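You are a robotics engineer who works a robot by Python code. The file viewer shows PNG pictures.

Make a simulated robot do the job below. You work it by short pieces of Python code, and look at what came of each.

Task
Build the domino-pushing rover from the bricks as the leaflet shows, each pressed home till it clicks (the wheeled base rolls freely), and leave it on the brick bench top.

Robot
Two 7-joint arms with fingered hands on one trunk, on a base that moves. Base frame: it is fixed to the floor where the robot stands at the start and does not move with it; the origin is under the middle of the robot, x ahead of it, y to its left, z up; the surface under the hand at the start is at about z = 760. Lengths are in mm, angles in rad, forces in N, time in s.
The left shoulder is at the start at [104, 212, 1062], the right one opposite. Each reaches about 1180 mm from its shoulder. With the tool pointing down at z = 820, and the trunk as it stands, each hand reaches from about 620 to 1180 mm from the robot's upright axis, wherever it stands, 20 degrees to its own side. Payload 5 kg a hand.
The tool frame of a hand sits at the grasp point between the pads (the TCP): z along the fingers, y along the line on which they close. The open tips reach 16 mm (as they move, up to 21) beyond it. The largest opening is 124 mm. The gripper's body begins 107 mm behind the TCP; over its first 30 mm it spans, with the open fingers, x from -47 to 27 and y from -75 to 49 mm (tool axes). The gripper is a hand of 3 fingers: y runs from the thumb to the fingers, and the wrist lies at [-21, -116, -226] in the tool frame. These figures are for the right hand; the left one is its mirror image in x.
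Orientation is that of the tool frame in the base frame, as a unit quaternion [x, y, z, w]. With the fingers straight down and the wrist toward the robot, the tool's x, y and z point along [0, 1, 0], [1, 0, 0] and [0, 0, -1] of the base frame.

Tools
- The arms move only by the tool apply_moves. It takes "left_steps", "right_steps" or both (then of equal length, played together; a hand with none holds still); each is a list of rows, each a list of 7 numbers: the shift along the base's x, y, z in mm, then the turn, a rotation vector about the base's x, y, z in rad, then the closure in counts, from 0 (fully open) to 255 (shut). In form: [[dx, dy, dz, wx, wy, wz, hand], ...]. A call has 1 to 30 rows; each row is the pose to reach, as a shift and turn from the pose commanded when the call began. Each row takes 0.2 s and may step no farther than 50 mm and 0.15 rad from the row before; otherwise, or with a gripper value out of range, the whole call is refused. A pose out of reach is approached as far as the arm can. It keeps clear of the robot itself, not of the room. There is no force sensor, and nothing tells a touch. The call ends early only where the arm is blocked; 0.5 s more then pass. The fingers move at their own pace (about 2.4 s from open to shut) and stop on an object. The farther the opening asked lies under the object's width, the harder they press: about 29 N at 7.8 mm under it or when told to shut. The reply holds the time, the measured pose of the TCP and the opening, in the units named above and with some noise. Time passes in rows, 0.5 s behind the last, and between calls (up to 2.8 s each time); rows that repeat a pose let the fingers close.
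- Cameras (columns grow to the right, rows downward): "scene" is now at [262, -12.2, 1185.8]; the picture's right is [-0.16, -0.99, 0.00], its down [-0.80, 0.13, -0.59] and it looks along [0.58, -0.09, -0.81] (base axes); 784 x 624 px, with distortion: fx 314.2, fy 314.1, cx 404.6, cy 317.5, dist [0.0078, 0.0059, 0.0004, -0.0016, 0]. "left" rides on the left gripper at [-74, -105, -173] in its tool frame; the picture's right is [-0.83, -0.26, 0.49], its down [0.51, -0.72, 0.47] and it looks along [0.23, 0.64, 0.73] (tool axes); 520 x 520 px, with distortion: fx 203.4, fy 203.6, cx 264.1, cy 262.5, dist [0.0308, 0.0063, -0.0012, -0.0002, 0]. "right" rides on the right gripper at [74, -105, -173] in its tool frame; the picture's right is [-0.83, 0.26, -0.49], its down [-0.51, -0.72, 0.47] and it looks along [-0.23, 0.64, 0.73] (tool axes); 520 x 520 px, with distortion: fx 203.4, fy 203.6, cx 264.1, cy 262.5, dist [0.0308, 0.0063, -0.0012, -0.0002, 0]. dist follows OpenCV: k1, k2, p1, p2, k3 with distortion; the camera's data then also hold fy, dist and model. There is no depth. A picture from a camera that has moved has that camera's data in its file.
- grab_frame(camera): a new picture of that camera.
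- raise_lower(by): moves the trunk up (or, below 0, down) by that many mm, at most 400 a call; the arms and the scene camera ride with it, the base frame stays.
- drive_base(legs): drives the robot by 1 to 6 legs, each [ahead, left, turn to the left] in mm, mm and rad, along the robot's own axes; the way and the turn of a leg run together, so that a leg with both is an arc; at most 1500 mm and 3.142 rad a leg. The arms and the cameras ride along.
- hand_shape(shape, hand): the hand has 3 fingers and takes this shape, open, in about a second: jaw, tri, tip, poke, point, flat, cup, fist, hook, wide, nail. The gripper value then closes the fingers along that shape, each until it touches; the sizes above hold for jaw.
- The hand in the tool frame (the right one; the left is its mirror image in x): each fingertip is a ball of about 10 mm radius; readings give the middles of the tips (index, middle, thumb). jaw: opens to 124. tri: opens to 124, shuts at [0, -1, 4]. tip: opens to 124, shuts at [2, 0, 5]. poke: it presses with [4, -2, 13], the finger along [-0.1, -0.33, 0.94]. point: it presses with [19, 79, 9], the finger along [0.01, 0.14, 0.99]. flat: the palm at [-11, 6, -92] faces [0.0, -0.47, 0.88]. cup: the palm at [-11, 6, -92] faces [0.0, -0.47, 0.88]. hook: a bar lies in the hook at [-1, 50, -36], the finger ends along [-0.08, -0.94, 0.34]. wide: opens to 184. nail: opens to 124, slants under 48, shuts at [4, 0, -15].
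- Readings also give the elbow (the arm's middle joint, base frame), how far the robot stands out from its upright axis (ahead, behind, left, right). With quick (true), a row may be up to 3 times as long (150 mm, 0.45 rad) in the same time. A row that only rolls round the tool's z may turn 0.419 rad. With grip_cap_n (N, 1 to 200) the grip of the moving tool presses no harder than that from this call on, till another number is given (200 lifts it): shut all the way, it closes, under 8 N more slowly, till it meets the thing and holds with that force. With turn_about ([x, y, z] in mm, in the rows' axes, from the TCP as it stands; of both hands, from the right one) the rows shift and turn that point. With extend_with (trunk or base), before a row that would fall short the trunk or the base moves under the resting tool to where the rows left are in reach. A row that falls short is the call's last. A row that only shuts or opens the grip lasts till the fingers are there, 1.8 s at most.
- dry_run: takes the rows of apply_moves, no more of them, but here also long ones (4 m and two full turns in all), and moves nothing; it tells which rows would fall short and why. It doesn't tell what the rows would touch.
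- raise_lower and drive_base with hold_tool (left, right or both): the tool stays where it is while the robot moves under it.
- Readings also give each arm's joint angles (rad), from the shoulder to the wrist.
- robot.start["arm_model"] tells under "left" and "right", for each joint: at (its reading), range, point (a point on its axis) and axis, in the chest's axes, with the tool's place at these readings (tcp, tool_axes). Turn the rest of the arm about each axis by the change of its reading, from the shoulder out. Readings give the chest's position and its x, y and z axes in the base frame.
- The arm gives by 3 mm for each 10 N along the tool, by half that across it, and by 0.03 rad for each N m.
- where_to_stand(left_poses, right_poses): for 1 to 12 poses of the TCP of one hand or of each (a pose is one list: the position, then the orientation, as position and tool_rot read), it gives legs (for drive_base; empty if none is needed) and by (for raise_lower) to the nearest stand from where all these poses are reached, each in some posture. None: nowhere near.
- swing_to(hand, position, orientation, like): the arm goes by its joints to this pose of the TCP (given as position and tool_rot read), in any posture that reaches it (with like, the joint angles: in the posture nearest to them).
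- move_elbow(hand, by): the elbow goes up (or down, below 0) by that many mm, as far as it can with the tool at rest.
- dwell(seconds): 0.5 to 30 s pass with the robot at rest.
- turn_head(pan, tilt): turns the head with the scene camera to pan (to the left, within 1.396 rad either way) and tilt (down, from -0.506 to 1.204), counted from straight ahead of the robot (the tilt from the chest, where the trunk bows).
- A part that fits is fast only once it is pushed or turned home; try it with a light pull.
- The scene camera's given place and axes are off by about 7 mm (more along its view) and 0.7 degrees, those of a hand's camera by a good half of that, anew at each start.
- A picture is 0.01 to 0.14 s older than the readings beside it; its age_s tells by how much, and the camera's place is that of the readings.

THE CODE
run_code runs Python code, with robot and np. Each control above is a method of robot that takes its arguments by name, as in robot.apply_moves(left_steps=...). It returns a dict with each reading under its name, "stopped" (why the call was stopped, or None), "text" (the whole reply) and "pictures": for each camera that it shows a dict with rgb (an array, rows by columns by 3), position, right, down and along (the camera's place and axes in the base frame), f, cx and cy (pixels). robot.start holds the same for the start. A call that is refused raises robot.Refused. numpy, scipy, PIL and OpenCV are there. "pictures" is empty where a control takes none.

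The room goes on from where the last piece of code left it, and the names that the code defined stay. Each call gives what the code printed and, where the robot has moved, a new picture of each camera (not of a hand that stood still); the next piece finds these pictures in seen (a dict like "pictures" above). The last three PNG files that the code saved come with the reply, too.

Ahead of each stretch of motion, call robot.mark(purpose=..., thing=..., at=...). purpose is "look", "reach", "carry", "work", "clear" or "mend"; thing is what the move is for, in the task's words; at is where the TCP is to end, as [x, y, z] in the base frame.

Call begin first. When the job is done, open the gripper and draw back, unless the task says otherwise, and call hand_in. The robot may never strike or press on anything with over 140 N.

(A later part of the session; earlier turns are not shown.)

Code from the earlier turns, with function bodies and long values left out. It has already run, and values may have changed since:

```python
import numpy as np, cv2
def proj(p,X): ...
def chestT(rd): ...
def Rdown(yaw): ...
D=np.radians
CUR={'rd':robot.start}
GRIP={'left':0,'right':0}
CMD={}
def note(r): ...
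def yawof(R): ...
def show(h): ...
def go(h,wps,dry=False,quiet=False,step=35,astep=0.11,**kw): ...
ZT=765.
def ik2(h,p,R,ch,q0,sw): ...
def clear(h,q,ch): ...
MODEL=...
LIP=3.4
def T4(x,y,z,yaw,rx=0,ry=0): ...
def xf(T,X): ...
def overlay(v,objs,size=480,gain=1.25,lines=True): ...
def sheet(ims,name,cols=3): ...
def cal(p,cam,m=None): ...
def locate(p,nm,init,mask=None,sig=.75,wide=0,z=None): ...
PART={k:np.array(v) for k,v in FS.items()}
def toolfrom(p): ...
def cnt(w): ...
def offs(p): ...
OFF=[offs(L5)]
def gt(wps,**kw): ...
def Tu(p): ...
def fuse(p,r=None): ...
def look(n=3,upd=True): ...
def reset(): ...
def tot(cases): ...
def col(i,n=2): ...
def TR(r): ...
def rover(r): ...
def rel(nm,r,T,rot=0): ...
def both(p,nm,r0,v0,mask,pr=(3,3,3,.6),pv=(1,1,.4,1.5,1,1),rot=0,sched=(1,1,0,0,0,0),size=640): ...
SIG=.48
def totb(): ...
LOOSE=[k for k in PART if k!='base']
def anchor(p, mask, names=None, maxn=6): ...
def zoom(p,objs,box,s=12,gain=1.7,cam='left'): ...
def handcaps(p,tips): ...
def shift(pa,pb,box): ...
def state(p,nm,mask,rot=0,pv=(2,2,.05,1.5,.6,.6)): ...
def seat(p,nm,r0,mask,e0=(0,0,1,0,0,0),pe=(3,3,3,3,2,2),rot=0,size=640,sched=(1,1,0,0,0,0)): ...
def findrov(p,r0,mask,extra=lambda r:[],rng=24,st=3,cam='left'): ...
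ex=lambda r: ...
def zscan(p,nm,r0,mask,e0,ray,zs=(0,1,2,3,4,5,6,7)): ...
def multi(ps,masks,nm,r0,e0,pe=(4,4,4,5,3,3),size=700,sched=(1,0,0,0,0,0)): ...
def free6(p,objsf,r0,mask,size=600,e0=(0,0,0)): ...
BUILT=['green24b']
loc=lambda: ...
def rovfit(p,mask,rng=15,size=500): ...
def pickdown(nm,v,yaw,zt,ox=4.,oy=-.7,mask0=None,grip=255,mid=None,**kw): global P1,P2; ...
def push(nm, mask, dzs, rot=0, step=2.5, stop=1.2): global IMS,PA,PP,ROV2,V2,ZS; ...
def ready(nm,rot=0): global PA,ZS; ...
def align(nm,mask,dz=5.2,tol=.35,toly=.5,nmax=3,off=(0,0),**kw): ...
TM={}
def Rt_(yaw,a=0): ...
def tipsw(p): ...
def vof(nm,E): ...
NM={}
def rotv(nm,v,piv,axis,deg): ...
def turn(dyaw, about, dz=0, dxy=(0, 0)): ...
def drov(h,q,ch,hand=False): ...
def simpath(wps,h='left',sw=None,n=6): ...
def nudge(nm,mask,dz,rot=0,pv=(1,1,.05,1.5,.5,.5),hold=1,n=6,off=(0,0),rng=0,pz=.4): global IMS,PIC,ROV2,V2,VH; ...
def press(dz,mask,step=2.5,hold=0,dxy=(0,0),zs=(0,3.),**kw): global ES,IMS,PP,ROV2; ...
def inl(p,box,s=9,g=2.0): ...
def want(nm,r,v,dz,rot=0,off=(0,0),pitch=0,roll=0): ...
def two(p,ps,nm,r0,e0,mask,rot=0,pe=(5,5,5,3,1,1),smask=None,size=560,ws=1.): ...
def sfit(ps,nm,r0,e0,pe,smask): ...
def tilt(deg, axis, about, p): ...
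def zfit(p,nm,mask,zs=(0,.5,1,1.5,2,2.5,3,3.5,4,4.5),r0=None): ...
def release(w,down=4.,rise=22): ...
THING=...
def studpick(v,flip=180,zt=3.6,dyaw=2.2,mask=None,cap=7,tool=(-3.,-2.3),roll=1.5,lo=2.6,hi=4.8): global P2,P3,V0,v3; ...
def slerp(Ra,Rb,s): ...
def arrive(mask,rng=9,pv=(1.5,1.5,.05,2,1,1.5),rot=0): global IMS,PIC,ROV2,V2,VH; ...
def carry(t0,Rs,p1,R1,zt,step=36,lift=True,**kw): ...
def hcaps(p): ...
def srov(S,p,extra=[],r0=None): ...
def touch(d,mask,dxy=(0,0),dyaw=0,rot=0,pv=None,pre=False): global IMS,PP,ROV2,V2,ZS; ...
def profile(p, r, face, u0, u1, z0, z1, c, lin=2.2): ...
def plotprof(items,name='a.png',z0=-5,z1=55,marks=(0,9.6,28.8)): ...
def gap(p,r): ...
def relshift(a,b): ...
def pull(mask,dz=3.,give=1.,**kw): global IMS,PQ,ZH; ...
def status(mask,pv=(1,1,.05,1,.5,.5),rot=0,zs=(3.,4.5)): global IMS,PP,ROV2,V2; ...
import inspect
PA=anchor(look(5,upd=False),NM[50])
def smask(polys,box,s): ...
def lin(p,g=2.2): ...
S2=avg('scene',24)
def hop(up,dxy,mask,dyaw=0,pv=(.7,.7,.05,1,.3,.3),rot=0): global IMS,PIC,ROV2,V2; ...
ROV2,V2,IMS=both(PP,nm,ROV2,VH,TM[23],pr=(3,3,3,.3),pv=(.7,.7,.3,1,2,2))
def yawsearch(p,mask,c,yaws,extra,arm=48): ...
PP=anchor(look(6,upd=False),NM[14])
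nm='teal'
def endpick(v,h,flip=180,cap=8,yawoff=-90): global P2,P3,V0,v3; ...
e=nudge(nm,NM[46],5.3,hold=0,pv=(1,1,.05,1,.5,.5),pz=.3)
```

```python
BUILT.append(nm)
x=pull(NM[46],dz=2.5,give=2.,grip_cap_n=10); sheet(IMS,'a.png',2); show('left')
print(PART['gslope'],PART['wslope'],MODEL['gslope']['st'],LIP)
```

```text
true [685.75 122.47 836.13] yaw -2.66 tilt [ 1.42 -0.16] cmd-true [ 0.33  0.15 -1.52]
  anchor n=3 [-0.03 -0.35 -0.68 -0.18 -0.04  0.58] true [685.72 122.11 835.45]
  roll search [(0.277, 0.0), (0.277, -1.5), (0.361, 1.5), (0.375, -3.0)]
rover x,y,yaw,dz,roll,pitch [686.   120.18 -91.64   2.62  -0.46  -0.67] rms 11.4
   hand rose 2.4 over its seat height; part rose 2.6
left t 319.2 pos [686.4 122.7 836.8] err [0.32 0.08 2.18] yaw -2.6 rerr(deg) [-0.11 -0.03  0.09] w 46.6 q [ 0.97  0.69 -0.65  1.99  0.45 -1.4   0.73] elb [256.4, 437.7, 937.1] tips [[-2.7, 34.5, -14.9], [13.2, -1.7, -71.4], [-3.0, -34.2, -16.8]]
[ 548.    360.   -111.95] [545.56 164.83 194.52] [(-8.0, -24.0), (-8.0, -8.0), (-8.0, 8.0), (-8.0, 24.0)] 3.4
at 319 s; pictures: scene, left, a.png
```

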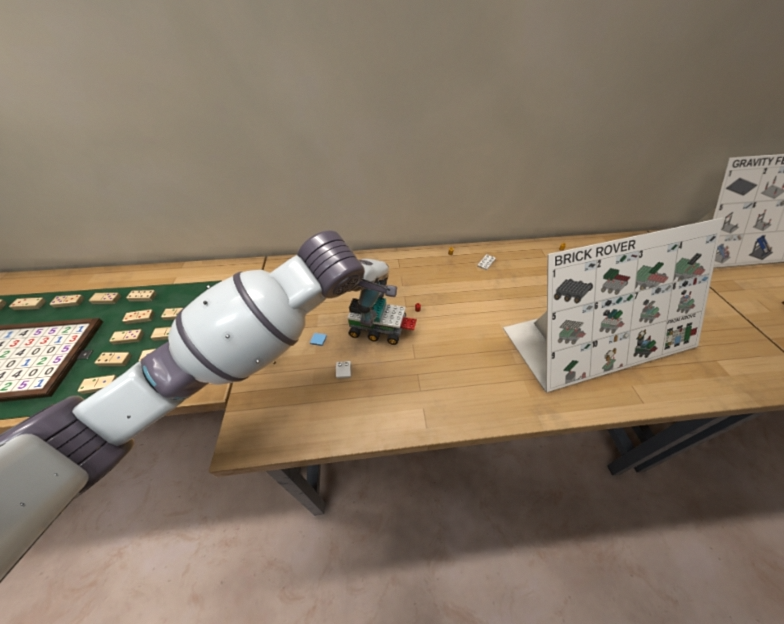

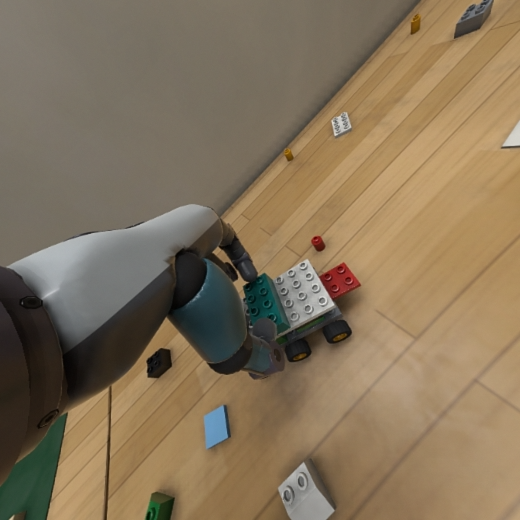

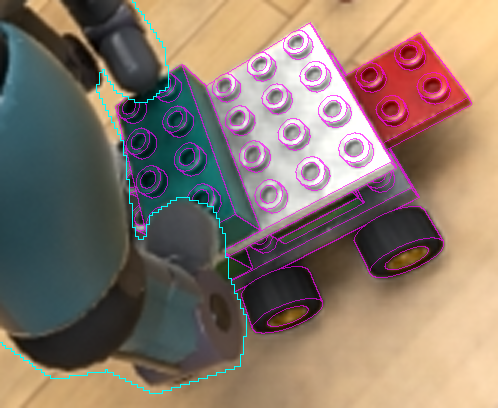

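```python
def crop(p,X,r,s,cam='left',g=1.5):
    u=proj(cal(p,cam),np.array(X,float))[0]; H,W=p['rgb'].shape[:2]
    x0=int(np.clip(u[0]-r,0,W-2*r));y0=int(np.clip(u[1]-r,0,H-2*r)); return (x0,y0,x0+2*r,y0+2*r)
g=PART['gslope']; ob=[('gslope',T4(g[0],g[1],ZT,D(g[2])))]
ims=zoom(PA,ob,crop(PA,[548,350,770],50,5),s=5,gain=1.6)+zoom(S2,ob,crop(S2,[548,350,770],25,5,'scene'),s=10,gain=1.6,cam='scene')
sheet(ims,'a.png',2)
```

```text
at 319 s; pictures: a.png
```

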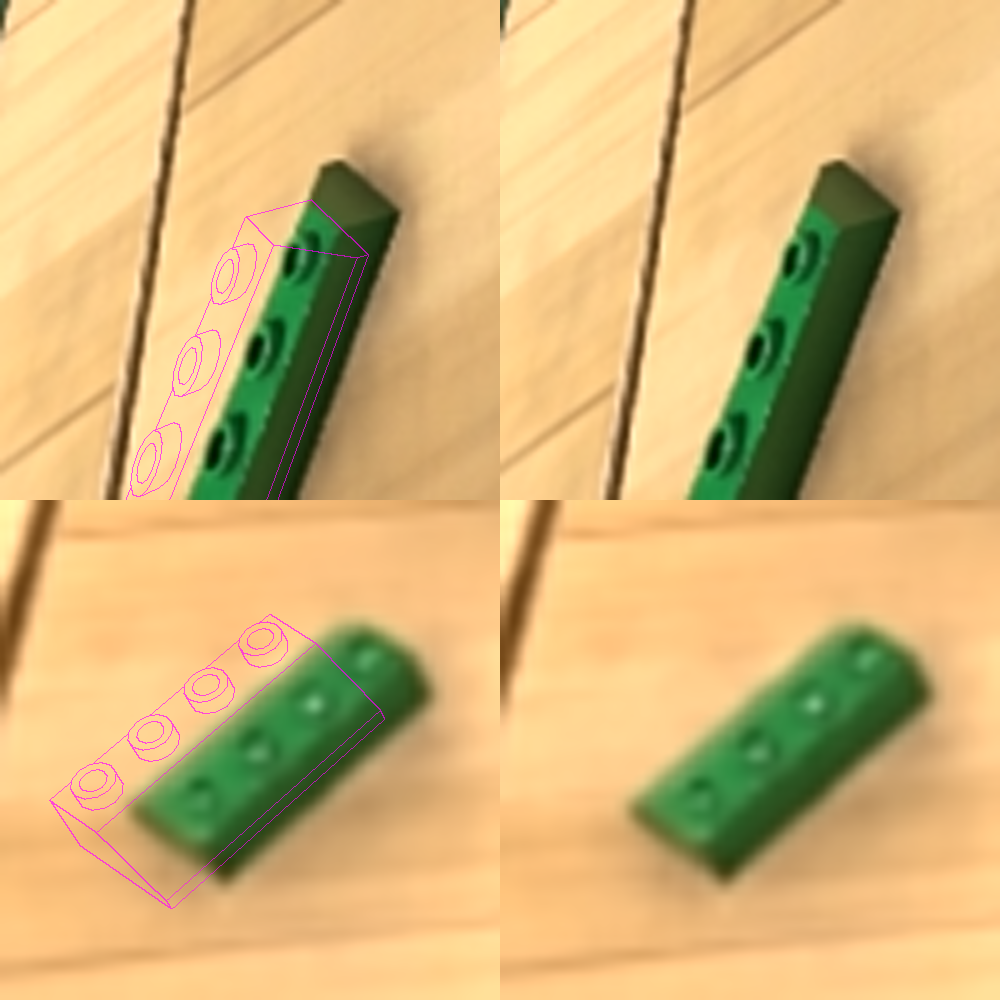

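```python
ims=[]
v,sd,vw,ob=locate(cal(S2,'scene'),'gslope',(550,344,66),sig=.7,wide=6); print(v,sd,vw.rms); ims.append(overlay(vw,ob,500,1.4))
v2,sd,vw,ob=locate(cal(PA,'left'),'gslope',v,sig=SIG); print(v2,sd,vw.rms); ims.append(overlay(vw,ob,500,1.4))
sheet(ims,'a.png',2)
```

```text
[556.29 351.45  67.67] [0.14 0.13 0.3 ] 6.6950674
[555.7  349.78  68.24] [0.04 0.04 0.11] 6.626759
at 319 s; pictures: a.png
```

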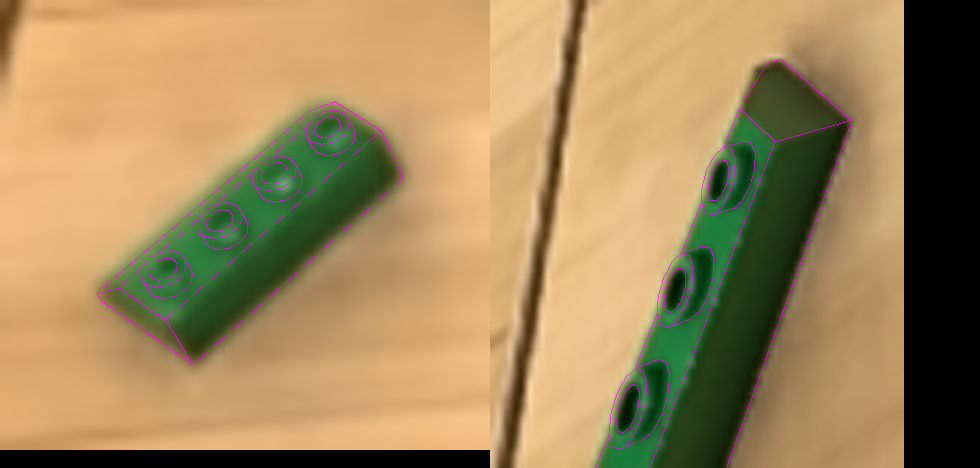

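```python
PART['gslope']=np.array([555.9,350.3,68.1])
am=robot.start['arm_model']['left']; print([np.round(j['range'],2).tolist() for j in am['joints']] if 'joints' in am else am)
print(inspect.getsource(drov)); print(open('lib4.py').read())
rd=CUR['rd'];ch=chestT(rd);q0=np.array(rd['left_joint angles'])
def scan(p,yaws,sws=(20,35,50,65,80)):
    for sw in sws:
        q=q0.copy(); out=[]
        for t in np.linspace(0,1,6): q,ok=ik2('left',np.array(CMD['left'][0])*(1-t)+np.array(p)*t,Rdown(0),ch,q,sw)
        for sg in (1,-1):
            qq=q.copy(); last=None
            for y in np.arange(0,200,6)*sg:
                qq,ok=ik2('left',np.array(p,float),Rdown(D(y)),ch,qq,sw)
                if not ok: break
                last=(y,np.round(qq,2),np.round(clear('left',qq,ch)))
            out.append(last)
        print(sw,out)
scan((556,350,777),None); print(); scan((684,74,836),None)
```

```text
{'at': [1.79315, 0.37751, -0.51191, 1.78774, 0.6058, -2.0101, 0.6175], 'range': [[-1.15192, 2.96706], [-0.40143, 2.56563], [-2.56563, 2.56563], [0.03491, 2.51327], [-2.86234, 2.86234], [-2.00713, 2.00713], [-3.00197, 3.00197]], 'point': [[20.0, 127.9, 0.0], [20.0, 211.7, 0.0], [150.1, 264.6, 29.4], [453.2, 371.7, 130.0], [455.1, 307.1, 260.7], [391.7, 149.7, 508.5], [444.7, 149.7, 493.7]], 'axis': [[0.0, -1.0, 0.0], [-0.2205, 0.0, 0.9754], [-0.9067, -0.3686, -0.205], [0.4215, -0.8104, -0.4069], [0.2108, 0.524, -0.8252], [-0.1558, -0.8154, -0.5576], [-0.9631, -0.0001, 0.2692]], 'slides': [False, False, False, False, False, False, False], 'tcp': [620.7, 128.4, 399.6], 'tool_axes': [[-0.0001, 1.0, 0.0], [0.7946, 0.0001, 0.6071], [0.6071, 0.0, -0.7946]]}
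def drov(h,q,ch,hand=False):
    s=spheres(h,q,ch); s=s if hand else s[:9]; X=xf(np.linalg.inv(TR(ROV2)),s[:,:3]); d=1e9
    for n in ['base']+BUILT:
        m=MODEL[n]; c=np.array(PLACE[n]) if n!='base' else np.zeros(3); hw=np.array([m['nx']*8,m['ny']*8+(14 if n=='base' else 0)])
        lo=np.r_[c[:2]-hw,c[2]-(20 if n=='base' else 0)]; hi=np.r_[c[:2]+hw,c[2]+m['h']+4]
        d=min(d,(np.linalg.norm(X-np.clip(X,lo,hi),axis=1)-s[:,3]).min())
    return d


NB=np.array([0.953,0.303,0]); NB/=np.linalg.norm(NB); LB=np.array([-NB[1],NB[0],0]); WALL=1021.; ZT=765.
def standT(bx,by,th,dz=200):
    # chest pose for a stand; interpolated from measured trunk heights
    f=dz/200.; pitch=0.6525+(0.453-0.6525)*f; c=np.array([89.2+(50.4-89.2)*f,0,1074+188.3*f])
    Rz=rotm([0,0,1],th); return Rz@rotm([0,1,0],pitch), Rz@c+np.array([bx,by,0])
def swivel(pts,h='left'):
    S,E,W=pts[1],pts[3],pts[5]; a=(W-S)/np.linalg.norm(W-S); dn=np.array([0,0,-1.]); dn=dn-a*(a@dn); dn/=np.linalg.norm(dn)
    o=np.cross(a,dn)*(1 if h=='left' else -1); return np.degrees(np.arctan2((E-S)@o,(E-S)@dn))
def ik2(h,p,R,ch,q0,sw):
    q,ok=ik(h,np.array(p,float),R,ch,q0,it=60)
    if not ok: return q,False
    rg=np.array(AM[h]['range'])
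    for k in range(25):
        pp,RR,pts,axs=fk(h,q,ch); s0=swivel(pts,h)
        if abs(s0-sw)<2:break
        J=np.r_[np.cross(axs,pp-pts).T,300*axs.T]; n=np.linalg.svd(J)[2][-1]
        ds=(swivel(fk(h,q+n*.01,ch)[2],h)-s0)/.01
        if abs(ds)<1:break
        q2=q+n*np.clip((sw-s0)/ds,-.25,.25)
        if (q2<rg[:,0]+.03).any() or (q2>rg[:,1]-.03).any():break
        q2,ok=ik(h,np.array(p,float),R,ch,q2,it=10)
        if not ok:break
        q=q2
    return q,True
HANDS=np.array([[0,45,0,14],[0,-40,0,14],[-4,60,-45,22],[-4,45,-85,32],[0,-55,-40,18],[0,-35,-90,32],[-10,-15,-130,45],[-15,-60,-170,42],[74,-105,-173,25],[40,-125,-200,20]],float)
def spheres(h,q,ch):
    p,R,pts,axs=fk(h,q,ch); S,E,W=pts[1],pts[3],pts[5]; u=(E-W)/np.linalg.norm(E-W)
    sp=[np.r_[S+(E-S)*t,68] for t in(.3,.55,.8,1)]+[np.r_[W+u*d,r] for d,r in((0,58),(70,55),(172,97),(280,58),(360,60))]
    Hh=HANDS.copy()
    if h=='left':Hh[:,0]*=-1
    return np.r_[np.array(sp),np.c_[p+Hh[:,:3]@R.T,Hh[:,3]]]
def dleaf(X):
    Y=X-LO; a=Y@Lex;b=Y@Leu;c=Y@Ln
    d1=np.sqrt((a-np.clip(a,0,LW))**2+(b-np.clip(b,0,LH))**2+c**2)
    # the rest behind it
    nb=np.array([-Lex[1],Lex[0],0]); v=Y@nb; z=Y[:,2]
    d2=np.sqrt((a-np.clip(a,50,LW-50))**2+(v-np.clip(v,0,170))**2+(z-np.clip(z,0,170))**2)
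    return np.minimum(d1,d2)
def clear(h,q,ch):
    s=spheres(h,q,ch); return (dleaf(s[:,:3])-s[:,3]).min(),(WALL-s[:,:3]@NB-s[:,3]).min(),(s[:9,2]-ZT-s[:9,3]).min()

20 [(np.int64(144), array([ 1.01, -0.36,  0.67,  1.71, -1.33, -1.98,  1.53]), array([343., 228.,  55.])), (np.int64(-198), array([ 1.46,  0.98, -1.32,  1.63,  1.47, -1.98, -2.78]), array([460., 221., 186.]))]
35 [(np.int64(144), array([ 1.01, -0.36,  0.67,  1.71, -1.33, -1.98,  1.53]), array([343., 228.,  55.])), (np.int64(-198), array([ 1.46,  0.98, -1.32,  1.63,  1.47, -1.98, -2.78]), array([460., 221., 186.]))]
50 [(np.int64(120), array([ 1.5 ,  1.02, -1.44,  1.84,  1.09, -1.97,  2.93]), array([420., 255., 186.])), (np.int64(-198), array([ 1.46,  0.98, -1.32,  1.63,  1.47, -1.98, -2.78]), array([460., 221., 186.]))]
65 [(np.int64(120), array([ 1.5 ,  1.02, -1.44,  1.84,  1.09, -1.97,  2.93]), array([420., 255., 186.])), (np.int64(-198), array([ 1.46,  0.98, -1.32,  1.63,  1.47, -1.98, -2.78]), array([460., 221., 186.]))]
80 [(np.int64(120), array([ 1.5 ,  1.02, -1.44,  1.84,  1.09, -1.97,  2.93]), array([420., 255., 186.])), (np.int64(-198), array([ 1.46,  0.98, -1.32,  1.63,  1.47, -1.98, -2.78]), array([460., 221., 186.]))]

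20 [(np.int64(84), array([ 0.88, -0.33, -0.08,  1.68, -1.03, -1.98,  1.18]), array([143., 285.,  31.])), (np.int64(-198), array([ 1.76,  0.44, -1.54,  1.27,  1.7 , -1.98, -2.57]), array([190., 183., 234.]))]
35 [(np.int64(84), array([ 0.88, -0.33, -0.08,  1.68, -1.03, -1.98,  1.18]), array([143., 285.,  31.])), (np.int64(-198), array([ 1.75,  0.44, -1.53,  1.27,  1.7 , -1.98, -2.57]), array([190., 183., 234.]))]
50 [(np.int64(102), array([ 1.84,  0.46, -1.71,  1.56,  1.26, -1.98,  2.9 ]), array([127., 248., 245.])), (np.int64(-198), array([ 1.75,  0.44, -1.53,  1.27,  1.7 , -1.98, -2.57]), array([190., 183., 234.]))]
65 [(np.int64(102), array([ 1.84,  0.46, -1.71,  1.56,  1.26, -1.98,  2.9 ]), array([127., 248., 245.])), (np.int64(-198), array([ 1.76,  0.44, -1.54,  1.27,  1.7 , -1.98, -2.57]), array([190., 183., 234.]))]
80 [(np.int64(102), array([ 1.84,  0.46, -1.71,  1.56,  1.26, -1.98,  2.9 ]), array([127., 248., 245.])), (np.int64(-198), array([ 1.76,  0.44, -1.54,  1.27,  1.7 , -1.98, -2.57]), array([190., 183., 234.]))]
at 319 s; pictures: none, as the robot has not moved
```

```python
p0,R0=CMD['left']; t0=toolfrom(PQ)[0]; robot.mark(purpose='clear',thing=THING[nm],at=[float(x) for x in t0+[0,0,32]])
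go('left',[(p0+[0,0,-4.0],None,None,2.2),(p0+[0,0,-2],None,cnt(52)),(None,None,None),(p0+[0,0,8],None,None,8),(p0+[0,0,32],None,None,14)],quiet=True)
PA=anchor(look(5),NM[50]); OFF[0]=offs(PA); ROV2,im=rovfit(PA,NM[50],rng=6)
for n_ in ('teal',): zfit(PA,n_,NM[50])
note(robot.hand_shape(shape='tip',hand='left')); GRIP['left']=0
nm='gslope'; LOOSE.remove(nm); v=PART[nm]; R=Rdown(D(v[2]-90)); c=xf(T4(v[0],v[1],ZT,D(v[2])),[-3.5,0,0]); xy=c[:2]-(R@np.array([-.3,-.6,0]))[:2]
robot.mark(purpose='reach',thing=THING[nm],at=[float(xy[0]),float(xy[1]),ZT+19.5]); t0,Rs=toolfrom(PA)
gt([(np.r_[t0[:2]*.8+xy*.2,872],slerp(Rs,R,.2),cnt(105),28),(np.r_[t0[:2]*.4+xy*.6,850],slerp(Rs,R,.7),cnt(80),40),(np.r_[t0[:2]*.06+xy*.94,818],R,None,34),(np.r_[xy,ZT+40],R,None,14)],grip_cap_n=200)
P1=anchor(look(5),TM[80]); OFF[0]=offs(P1)
v,sd,vw,ob=locate(cal(P1,'left'),nm,v,mask=TM[80],sig=SIG); print(v,sd); Tp=T4(v[0],v[1],ZT,D(v[2])); print(xf(np.linalg.inv(Tp),tipsw(P1)))
sheet(im+[overlay(vw,ob,gain=1.6),overlay(vw,ob,gain=1.6,lines=False)],'a.png',3)
```

```text
true [685.38 120.9  868.25] yaw -2.62 tilt [ 1.49 -0.14] cmd-true [ 0.69  1.72 -1.64]
  anchor n=3 [ 0.84  0.17 -0.43  0.25  0.03  0.34] true [686.22 121.07 867.82]
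  roll search [(0.195, 0.0), (0.304, -3.0), (0.399, 3.0), (0.503, -6.0)]
rover [685.93 120.89 -91.56   0.04] rms 11.7
   zfit [0.23 0.25 0.29 0.34 0.38 0.42 0.45 0.48 0.5  0.53] -> -0.48
left t 324.7 pos [556.9 349.1 799.9] err [1.78 0.44 2.23] yaw -21.8 rerr(deg) [ 0.06 -0.01  0.22] w 81.1 q [ 0.49  1.35 -0.41  2.05  1.02 -0.72  0.29] elb [78.8, 613.3, 1134.5] tips [[-0.2, 49.6, 5.7], [13.2, -3.9, -56.3], [0.3, -49.6, 4.5]]
  true [555.96 349.21 800.23] yaw -21.76 tilt [-0.08  0.12] cmd-true [-0.84 -0.55 -2.56]
  anchor n=2 [ 0.14 -0.22 -0.82  0.31 -0.01 -0.12] true [556.11 348.99 799.41]
[556.27 350.99  68.06] [0.05 0.04 0.12]
[[ -1.95 -50.18  34.72]
 [ -1.75  49.02  36.14]]
at 325 s; pictures: scene, left, a.png
```

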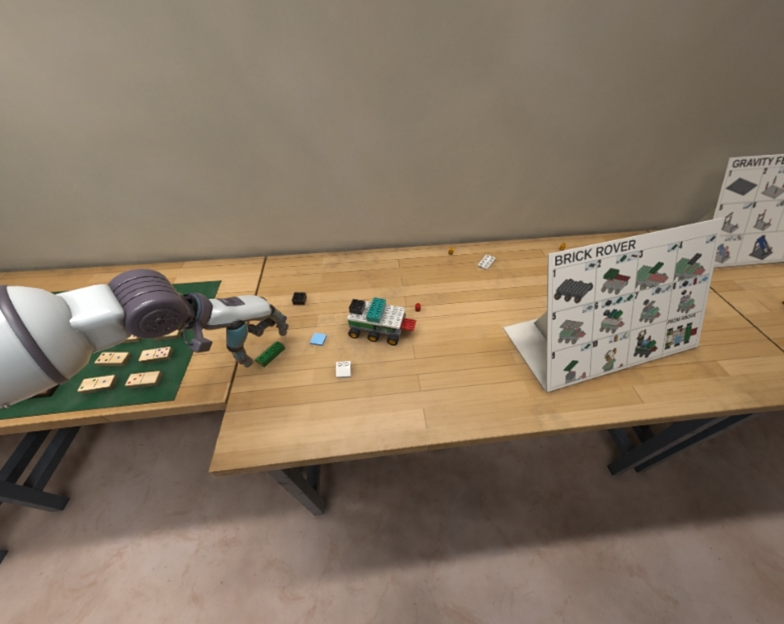

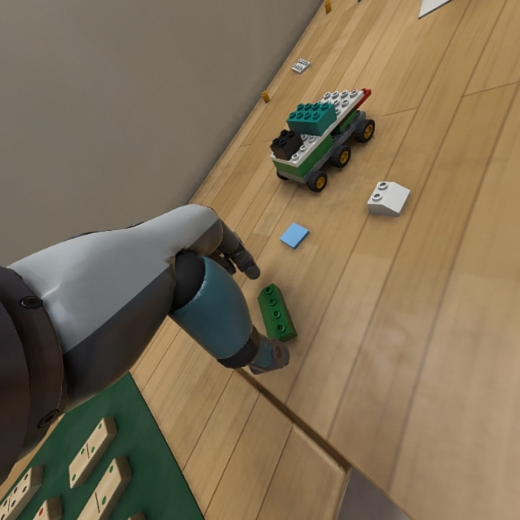

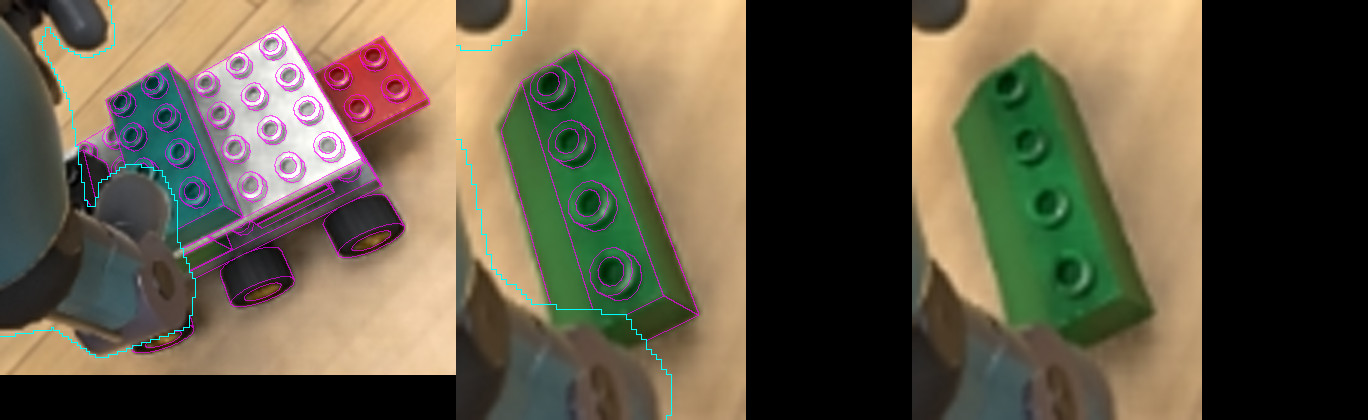

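```python
for L in (2,3.4,4.4,5.4,6.4):
    LIP=L; MODEL['gslope'].pop('S',None); MODEL['wslope'].pop('S',None)
    a=locate(cal(P1,'left'),nm,v,mask=TM[80],sig=SIG); b=locate(cal(P1,'left'),'wslope',PART['wslope'],mask=TM[80],sig=SIG); print(L,a[0],'%.4f'%a[2].cost,b[0],'%.4f'%b[2].cost)
LIP=3.4; MODEL['gslope'].pop('S',None); MODEL['wslope'].pop('S',None)
R=Rdown(D(v[2]-90)); c=xf(T4(v[0],v[1],ZT,D(v[2])),[-3.5,0,0]); xy=c[:2]-(R@np.array([-.2,-.5,0]))[:2]
gt([(np.r_[xy,ZT+19.2],R,None,8),(None,None,255),(None,None,None)],grip_cap_n=200)
P3=anchor(look(6),TM[64]); OFF[0]=offs(P3)
v3,sd,vw,ob=locate(cal(P3,'left'),nm,v,mask=TM[64],sig=SIG); print(v3,sd)
Tp=T4(v3[0],v3[1],ZT,D(v3[2])); print(xf(np.linalg.inv(Tp),tipsw(P3)))
V0=vof(nm,np.linalg.inv(Tu(P3))@Tp); print('V0',V0); sheet([overlay(vw,ob,gain=1.6),overlay(vw,ob,gain=1.6,lines=False)],'a.png')
```

```text
2 [556.24 350.93  68.11] 0.1856 [545.54 164.46 196.43] 0.3476
3.4 [556.22 350.96  68.18] 0.1594 [545.53 164.48 196.13] 0.2964
4.4 [556.24 350.96  68.1 ] 0.1370 [545.49 164.55 195.8 ] 0.2469
5.4 [556.21 350.87  67.96] 0.1202 [545.44 164.64 195.43] 0.1993
6.4 [556.11 350.7   67.79] 0.1142 [545.31 164.8  194.96] 0.1609
left t 327.3 pos [554.1 346.9 778.3] err [-0.41 -0.5   1.96] yaw -22.3 rerr(deg) [ 0.1   0.01 -0.12] w 55.4 q [ 0.48  1.32 -0.43  2.02  0.99 -0.71  0.27] elb [81.0, 613.3, 1116.2] tips [[-0.6, 36.6, 5.1], [12.9, -5.1, -61.9], [0.1, -39.7, 4.0]]
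  true [554.27 347.05 778.62] yaw -22.29 tilt [-0.08  0.04] cmd-true [ 0.24  0.36 -2.28]
  anchor n=2 [ 0.74 -0.13 -0.56  0.24 -0.01  0.13] true [555.02 346.92 778.05]
[555.76 350.59  67.67] [0.05 0.04 0.1 ]
[[ -4.24 -37.3   14.02]
 [ -3.6   39.    15.25]]
V0 [ -0.69   3.67 -19.18  89.95  -0.02  -0.1 ]
at 327 s; pictures: scene, left, a.png
```

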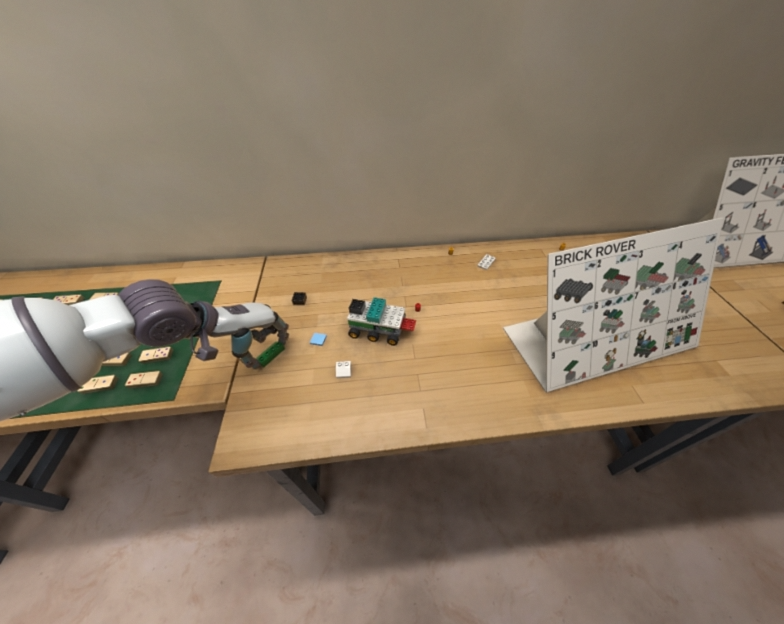

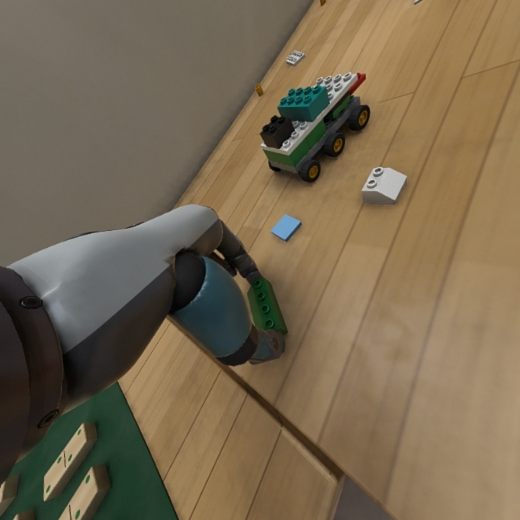

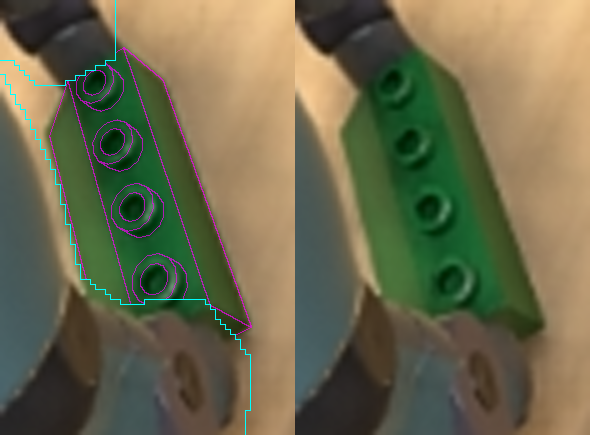

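```python
for L in (5.4,6.4,7.4,8.4):
    LIP=L; MODEL['gslope'].pop('S',None); MODEL['wslope'].pop('S',None)
    a=locate(cal(P3,'left'),nm,v3,mask=TM[64],sig=SIG); b=locate(cal(P3,'left'),'wslope',PART['wslope'],mask=TM[64],sig=SIG); print(L,a[0],'%.4f'%a[2].cost,b[0],'%.4f'%b[2].cost)
LIP=6.4; MODEL['gslope'].pop('S',None); MODEL['wslope'].pop('S',None)
P3=anchor(look(6),TM[64]); OFF[0]=offs(P3)
v3,sd,vw,ob=locate(cal(P3,'left'),nm,v3,mask=TM[64],sig=SIG); Tp=T4(v3[0],v3[1],ZT,D(v3[2])); V0=vof(nm,np.linalg.inv(Tu(P3))@Tp); print('V0',V0)
VH=V0.copy(); p1,R1=want(nm,ROV2,VH,10); print(p1,yawof(R1)); t0,Rs=toolfrom(P3)
L_=lambda f,z:np.r_[t0[:2]*(1-f)+p1[:2]*f,z]
W=[(t0+[0,0,16],None,None,8),(L_(.1,830),Rdown(D(-45)),None,24),(L_(.45,874),Rdown(D(-105)),None,30),(L_(.85,876),Rdown(D(-165)),None,30),(L_(1,868),R1,None,16),(p1,R1,None,9)]
simpath(W); r=gt(W,dry=True,astep=.135)
```

```text
5.4 [555.74 350.56  67.58] 0.0964 [545.28 164.67 195.51] 0.2145
6.4 [555.65 350.52  67.43] 0.0949 [545.19 164.78 195.  ] 0.1741
7.4 [555.62 350.5   67.37] 0.1056 [544.98 164.99 194.52] 0.1904
8.4 [555.62 350.52  67.39] 0.1178 [544.91 165.11 194.03] 0.2581
  true [554.27 347.05 778.62] yaw -22.29 tilt [-0.08  0.04] cmd-true [ 0.24  0.36 -2.28]
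  anchor n=2 [ 0.8  -0.17 -0.46  0.14  0.04  0.22] true [555.07 346.87 778.15]
V0 [ -0.7    3.61 -19.28  89.71  -0.02  -0.1 ]
[683.99  76.53 846.21] 178.7218208967509
  sim [555.07 346.87 794.15] True [ 0.49  1.34 -0.42  2.04  1.02 -0.71  0.28] sw 92 leaf/wall/bench/rover [551. 306. 188. 295.]
  sim [567.97 319.84 830.  ] True [ 0.84  1.35 -0.7   1.97  1.47 -0.76 -0.34] sw 91 leaf/wall/bench/rover [503. 307. 209. 301.]
  sim [613.09 225.22 874.  ] True [ 1.66  1.07 -1.41  1.68  2.02 -1.25 -1.37] sw 89 leaf/wall/bench/rover [391. 219. 241. 240.]
  sim [664.65 117.08 876.  ] True [ 1.82  0.63 -1.57  1.36  1.98 -1.77 -2.11] sw 89 leaf/wall/bench/rover [289. 169. 272. 196.]
  sim [683.99  76.53 868.  ] True [ 1.84  0.49 -1.6   1.27  1.9  -1.87 -2.33] sw 90 leaf/wall/bench/rover [233. 169. 268. 186.]
  sim [683.99  76.53 846.21] True [ 1.81  0.48 -1.61  1.25  1.89 -1.84 -2.35] sw 91 leaf/wall/bench/rover [228. 175. 250. 169.]
27 every row is in reach
left fingertips at the last pose, as now bent (base frame): [[647.0, 76.0, 841.0], [688.0, 63.0, 908.0], [724.0, 75.0, 843.0]]
at 327 s; pictures: scene
```

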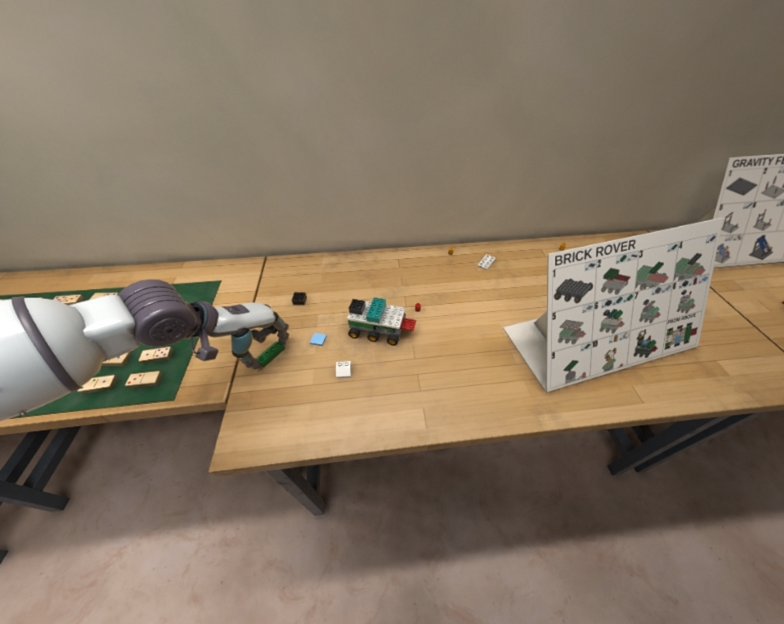

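```python
robot.mark(purpose='carry',thing=THING[nm],at=[float(x) for x in p1-[0,0,10]])
OFF[0]=(np.array([0,0.5,-1.2]),np.eye(3)); W[-1]=(p1+[0,0,1],R1,None,9)
gt(W,astep=.135)
arrive(TM[64],rng=6,pv=(1,1,.05,1.5,1,1))
```

```text
left t 333.4 pos [683.3  75.8 846.5] err [-0.69 -1.23  0.49] yaw 178.7 rerr(deg) [ 0.1   0.01 -0.02] w 53.7 q [ 1.81  0.48 -1.6   1.25  1.88 -1.85 -2.34] elb [471.0, 337.5, 1157.8] tips [[-0.6, 36.6, 5.1], [13.5, -3.0, -70.5], [-0.4, -39.9, 3.7]]
  true [683.76  76.24 847.01] yaw 178.74 tilt [0.05 0.12] cmd-true [ 0.23  0.79 -1.  ]
  anchor n=2 [-0.34  0.19 -0.21  0.09 -0.08  0.16] true [683.42  76.43 846.8 ]
  roll search [(0.182, 0.0), (0.302, 3.0), (0.342, -3.0), (0.372, 6.0)]
rover [686.37 120.42 -91.32  -0.08] +- [0.04 0.02 0.03 0.07] hand [ -0.81   4.11 -19.28  90.27  -0.35  -0.21] +- [0.09 0.08 0.05 0.16 0.33 0.22] rms 10.4
  REL(x,y,z,yaw,rx,ry) [ 0.06 -1.13 10.7   0.34 -0.15  0.47]
at 333 s; pictures: scene, left, a.png
```

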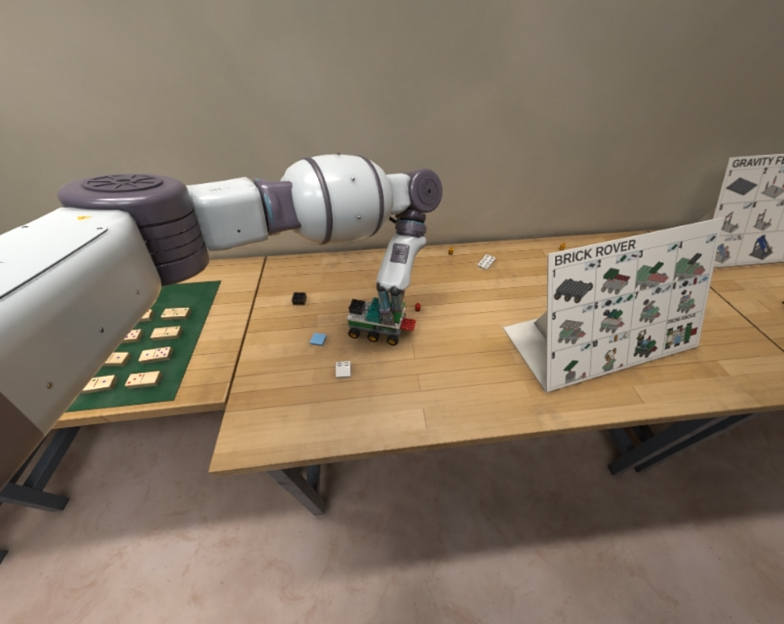

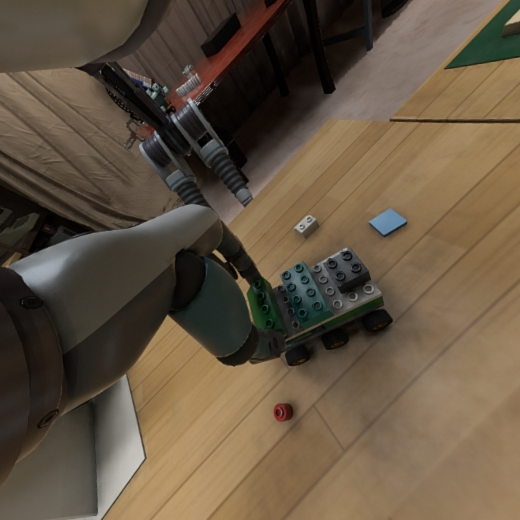

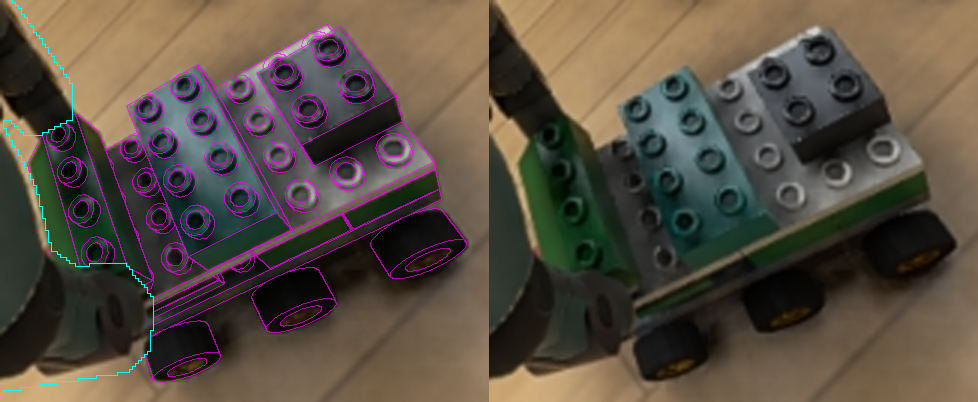

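```python
VH=.7*V2+.3*V0
e=nudge(nm,TM[64],5.6,hold=0,pv=(1,1,.05,1,.5,.5),pz=.3,n=10); print(e); sheet(IMS,'a.png',2)
```

```text
true [684.93  76.05 841.69] yaw 178.83 tilt [ 0.28 -0.43] cmd-true [ 0.19  1.02 -0.81]
  anchor n=2 [-0.61  0.41  0.03  0.18  0.06  0.11] true [684.32  76.46 841.72]
rover [686.33 120.52 -91.3   -0.01] +- [0.04 0.02 0.03 0.07] hand [ -0.84   4.08 -19.29  90.23  -0.33  -0.12] +- [0.08 0.08 0.05 0.18 0.3  0.2 ] rms 10.3
  REL(x,y,z,yaw,rx,ry) [ 0.25 -0.07  5.59  0.37  0.17 -0.08]
[ 0.23 -0.09  5.59  0.34  0.15 -0.1 ]
at 334 s; pictures: scene, left, a.png
```

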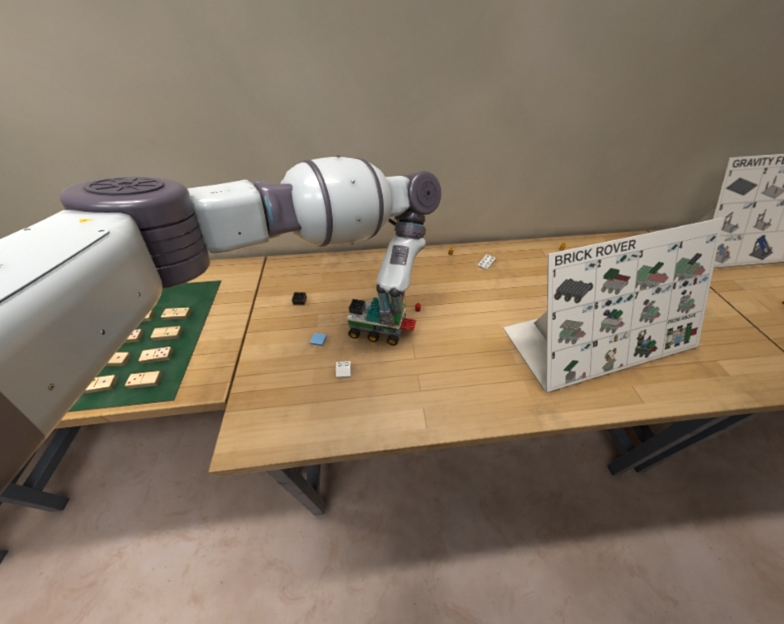

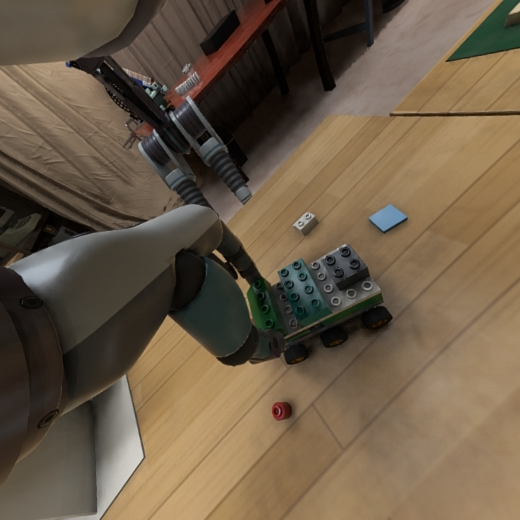

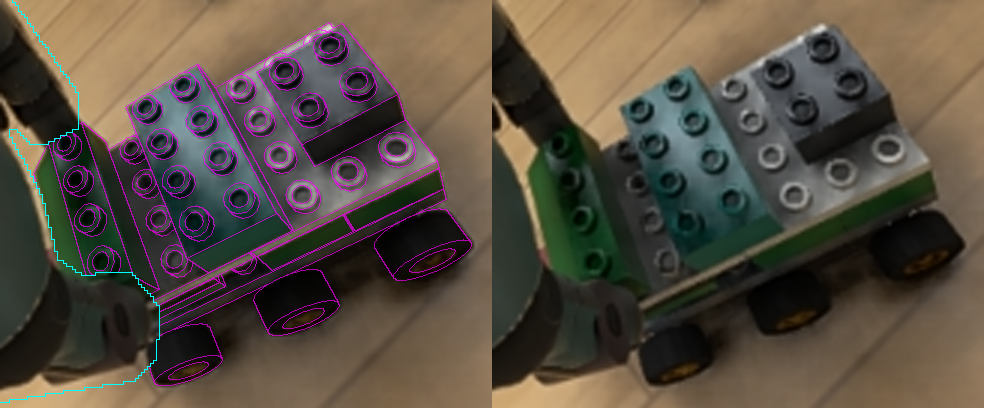

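```python
touch(4.6,TM[64],dxy=(-.1,.1),dyaw=-.15,pv=(.5,.5,.05,.5,.5,.5))
```

```text
true [685.01  76.66 839.44] yaw 178.33 tilt [ 0.21 -0.46] cmd-true [ 0.22  0.51 -3.16]
  anchor n=2 [-0.44  0.07 -0.29 -0.01 -0.07  0.13] true [684.57  76.72 839.15]
rover [686.51 120.51 -91.08  -0.01] +- [0.04 0.02 0.03 0.07] hand [ -0.9    4.05 -19.29  90.53  -0.37   0.02] +- [0.08 0.07 0.05 0.16 0.28 0.21] rms 10.4
  REL(x,y,z,yaw,rx,ry) [-0.03 -0.18  3.02 -0.05  0.25 -0.08]
   force about 3 N
rover [686.53 120.51 -91.08   0.03] SEAT gslope [-0.09 -0.24  3.   -0.05  0.05  0.01] +- [0.08 0.09 0.02 0.15 0.09 0.1 ] rms 10.4
rover [686.52 120.51 -91.07   0.01] SEAT gslope [-0.65  0.7   4.5  -0.01  0.11  0.01] +- [0.07 0.09 0.02 0.16 0.09 0.1 ] rms 10.4
at 335 s; pictures: scene, a.png
```

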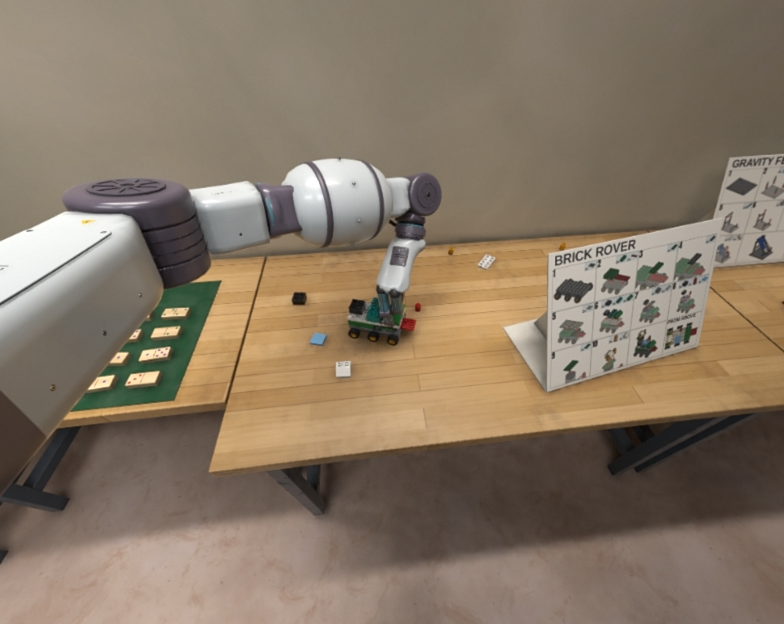

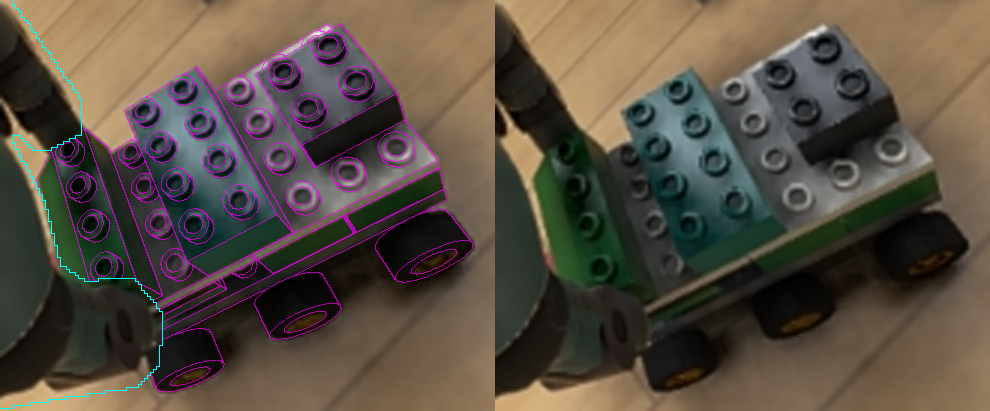

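```python
press(14,TM[64],2.4,hold=1); zfit(PP,nm,TM[64]); sheet(IMS,'a.png',2); print(xf(np.linalg.inv(TR(ROV2)),tipsw(PP)))
```

```text
true [686.25  74.76 835.47] yaw 178.44 tilt [ 0.38 -0.55] cmd-true [ -1.01   2.4  -13.18]
  anchor n=2 [-0.61  0.78 -0.03  0.23  0.02  0.01] true [685.64  75.54 835.44]
  roll search [(0.195, 1.5), (0.244, 0.0), (0.29, 3.0), (0.35, -1.5)]
rover [687.16 119.24 -91.12   1.07] SEAT gslope [-0.03 -0.01 -0.43 -0.18  0.35  0.18] +- [0.04 0.05 0.13 0.15 0.18 0.23] rms 10.7
rover [687.18 119.24 -91.12   1.11] SEAT gslope [-0.03 -0.02 -0.45 -0.1   0.36  0.22] +- [0.04 0.05 0.13 0.14 0.18 0.22] rms 10.7
   hand z 835.44, force about 37 N, w 53.8 tips [[-0.3, 37.8, 5.1], [13.5, -3.0, -70.5], [0.9, -39.1, 2.7]]
   zfit [0.25 0.28 0.31 0.34 0.36 0.38 0.4  0.41 0.42 0.43] -> -5.00
[[ 43.18 -38.44  47.28]
 [ 44.94  38.43  50.22]]
at 337 s; pictures: scene, left, a.png
```

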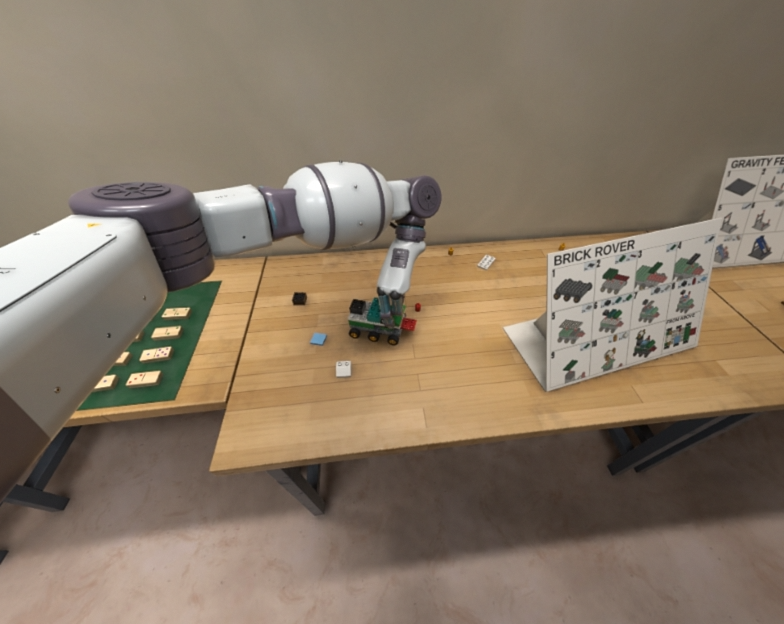

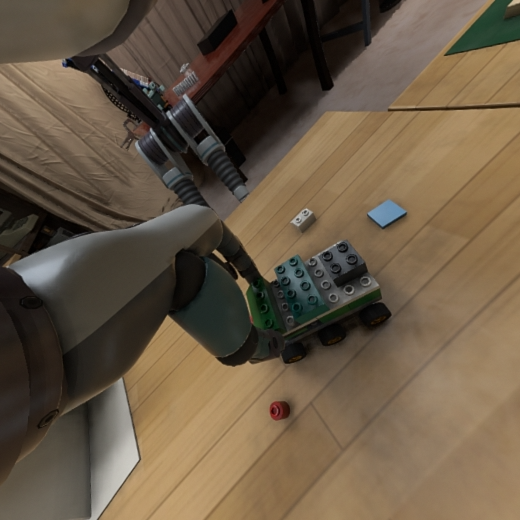

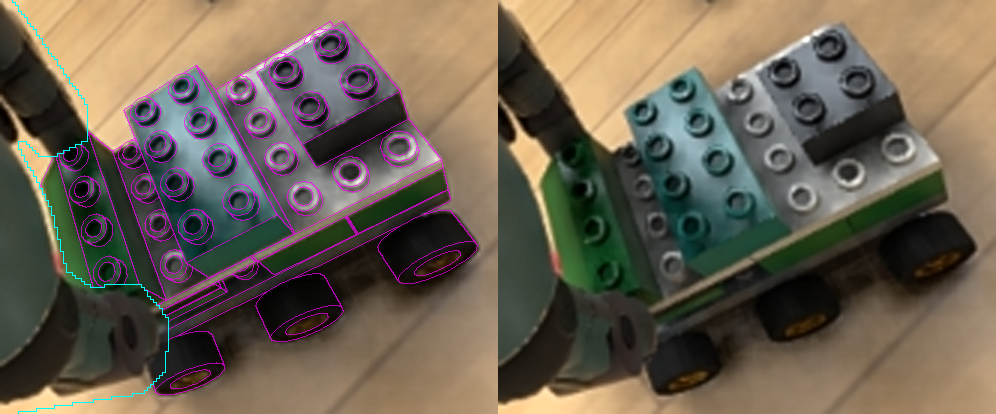

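```python
BUILT.append(nm)
x,im=free6(PP,loc(),ROV2,TM[64],e0=(1,0,0))
x=pull(TM[64],dz=2.5,give=.8); sheet(im+IMS,'a.png',2); show('left')
```

```text
rover x,y,yaw,dz,roll,pitch [687.31 119.44 -91.23   0.86   0.31   0.25] rms 10.6
  true [685.48  75.68 839.19] yaw 178.32 tilt [ 0.23 -0.53] cmd-true [-0.25  1.49 -1.35]
  anchor n=2 [-0.3   0.67 -0.15  0.18 -0.07 -0.03] true [685.18  76.34 839.04]
  roll search [(0.229, 0.0), (0.243, -1.5), (0.296, 1.5), (0.326, -3.0)]
rover x,y,yaw,dz,roll,pitch [687.28 118.44 -91.66   1.68   0.33  -1.81] rms 10.1
   hand rose 2.8 over its seat height; part rose 3.2
left t 337.7 pos [684.9  75.5 839.4] err [-0.33 -1.66  1.56] yaw 178.5 rerr(deg) [-0.17 -0.03  0.06] w 53.4 q [ 1.8   0.48 -1.6   1.24  1.87 -1.84 -2.36] elb [471.8, 336.1, 1154.6] tips [[-0.3, 37.8, 5.1], [13.5, -3.0, -70.5], [0.9, -39.1, 2.7]]
at 338 s; pictures: scene, left, a.png
```

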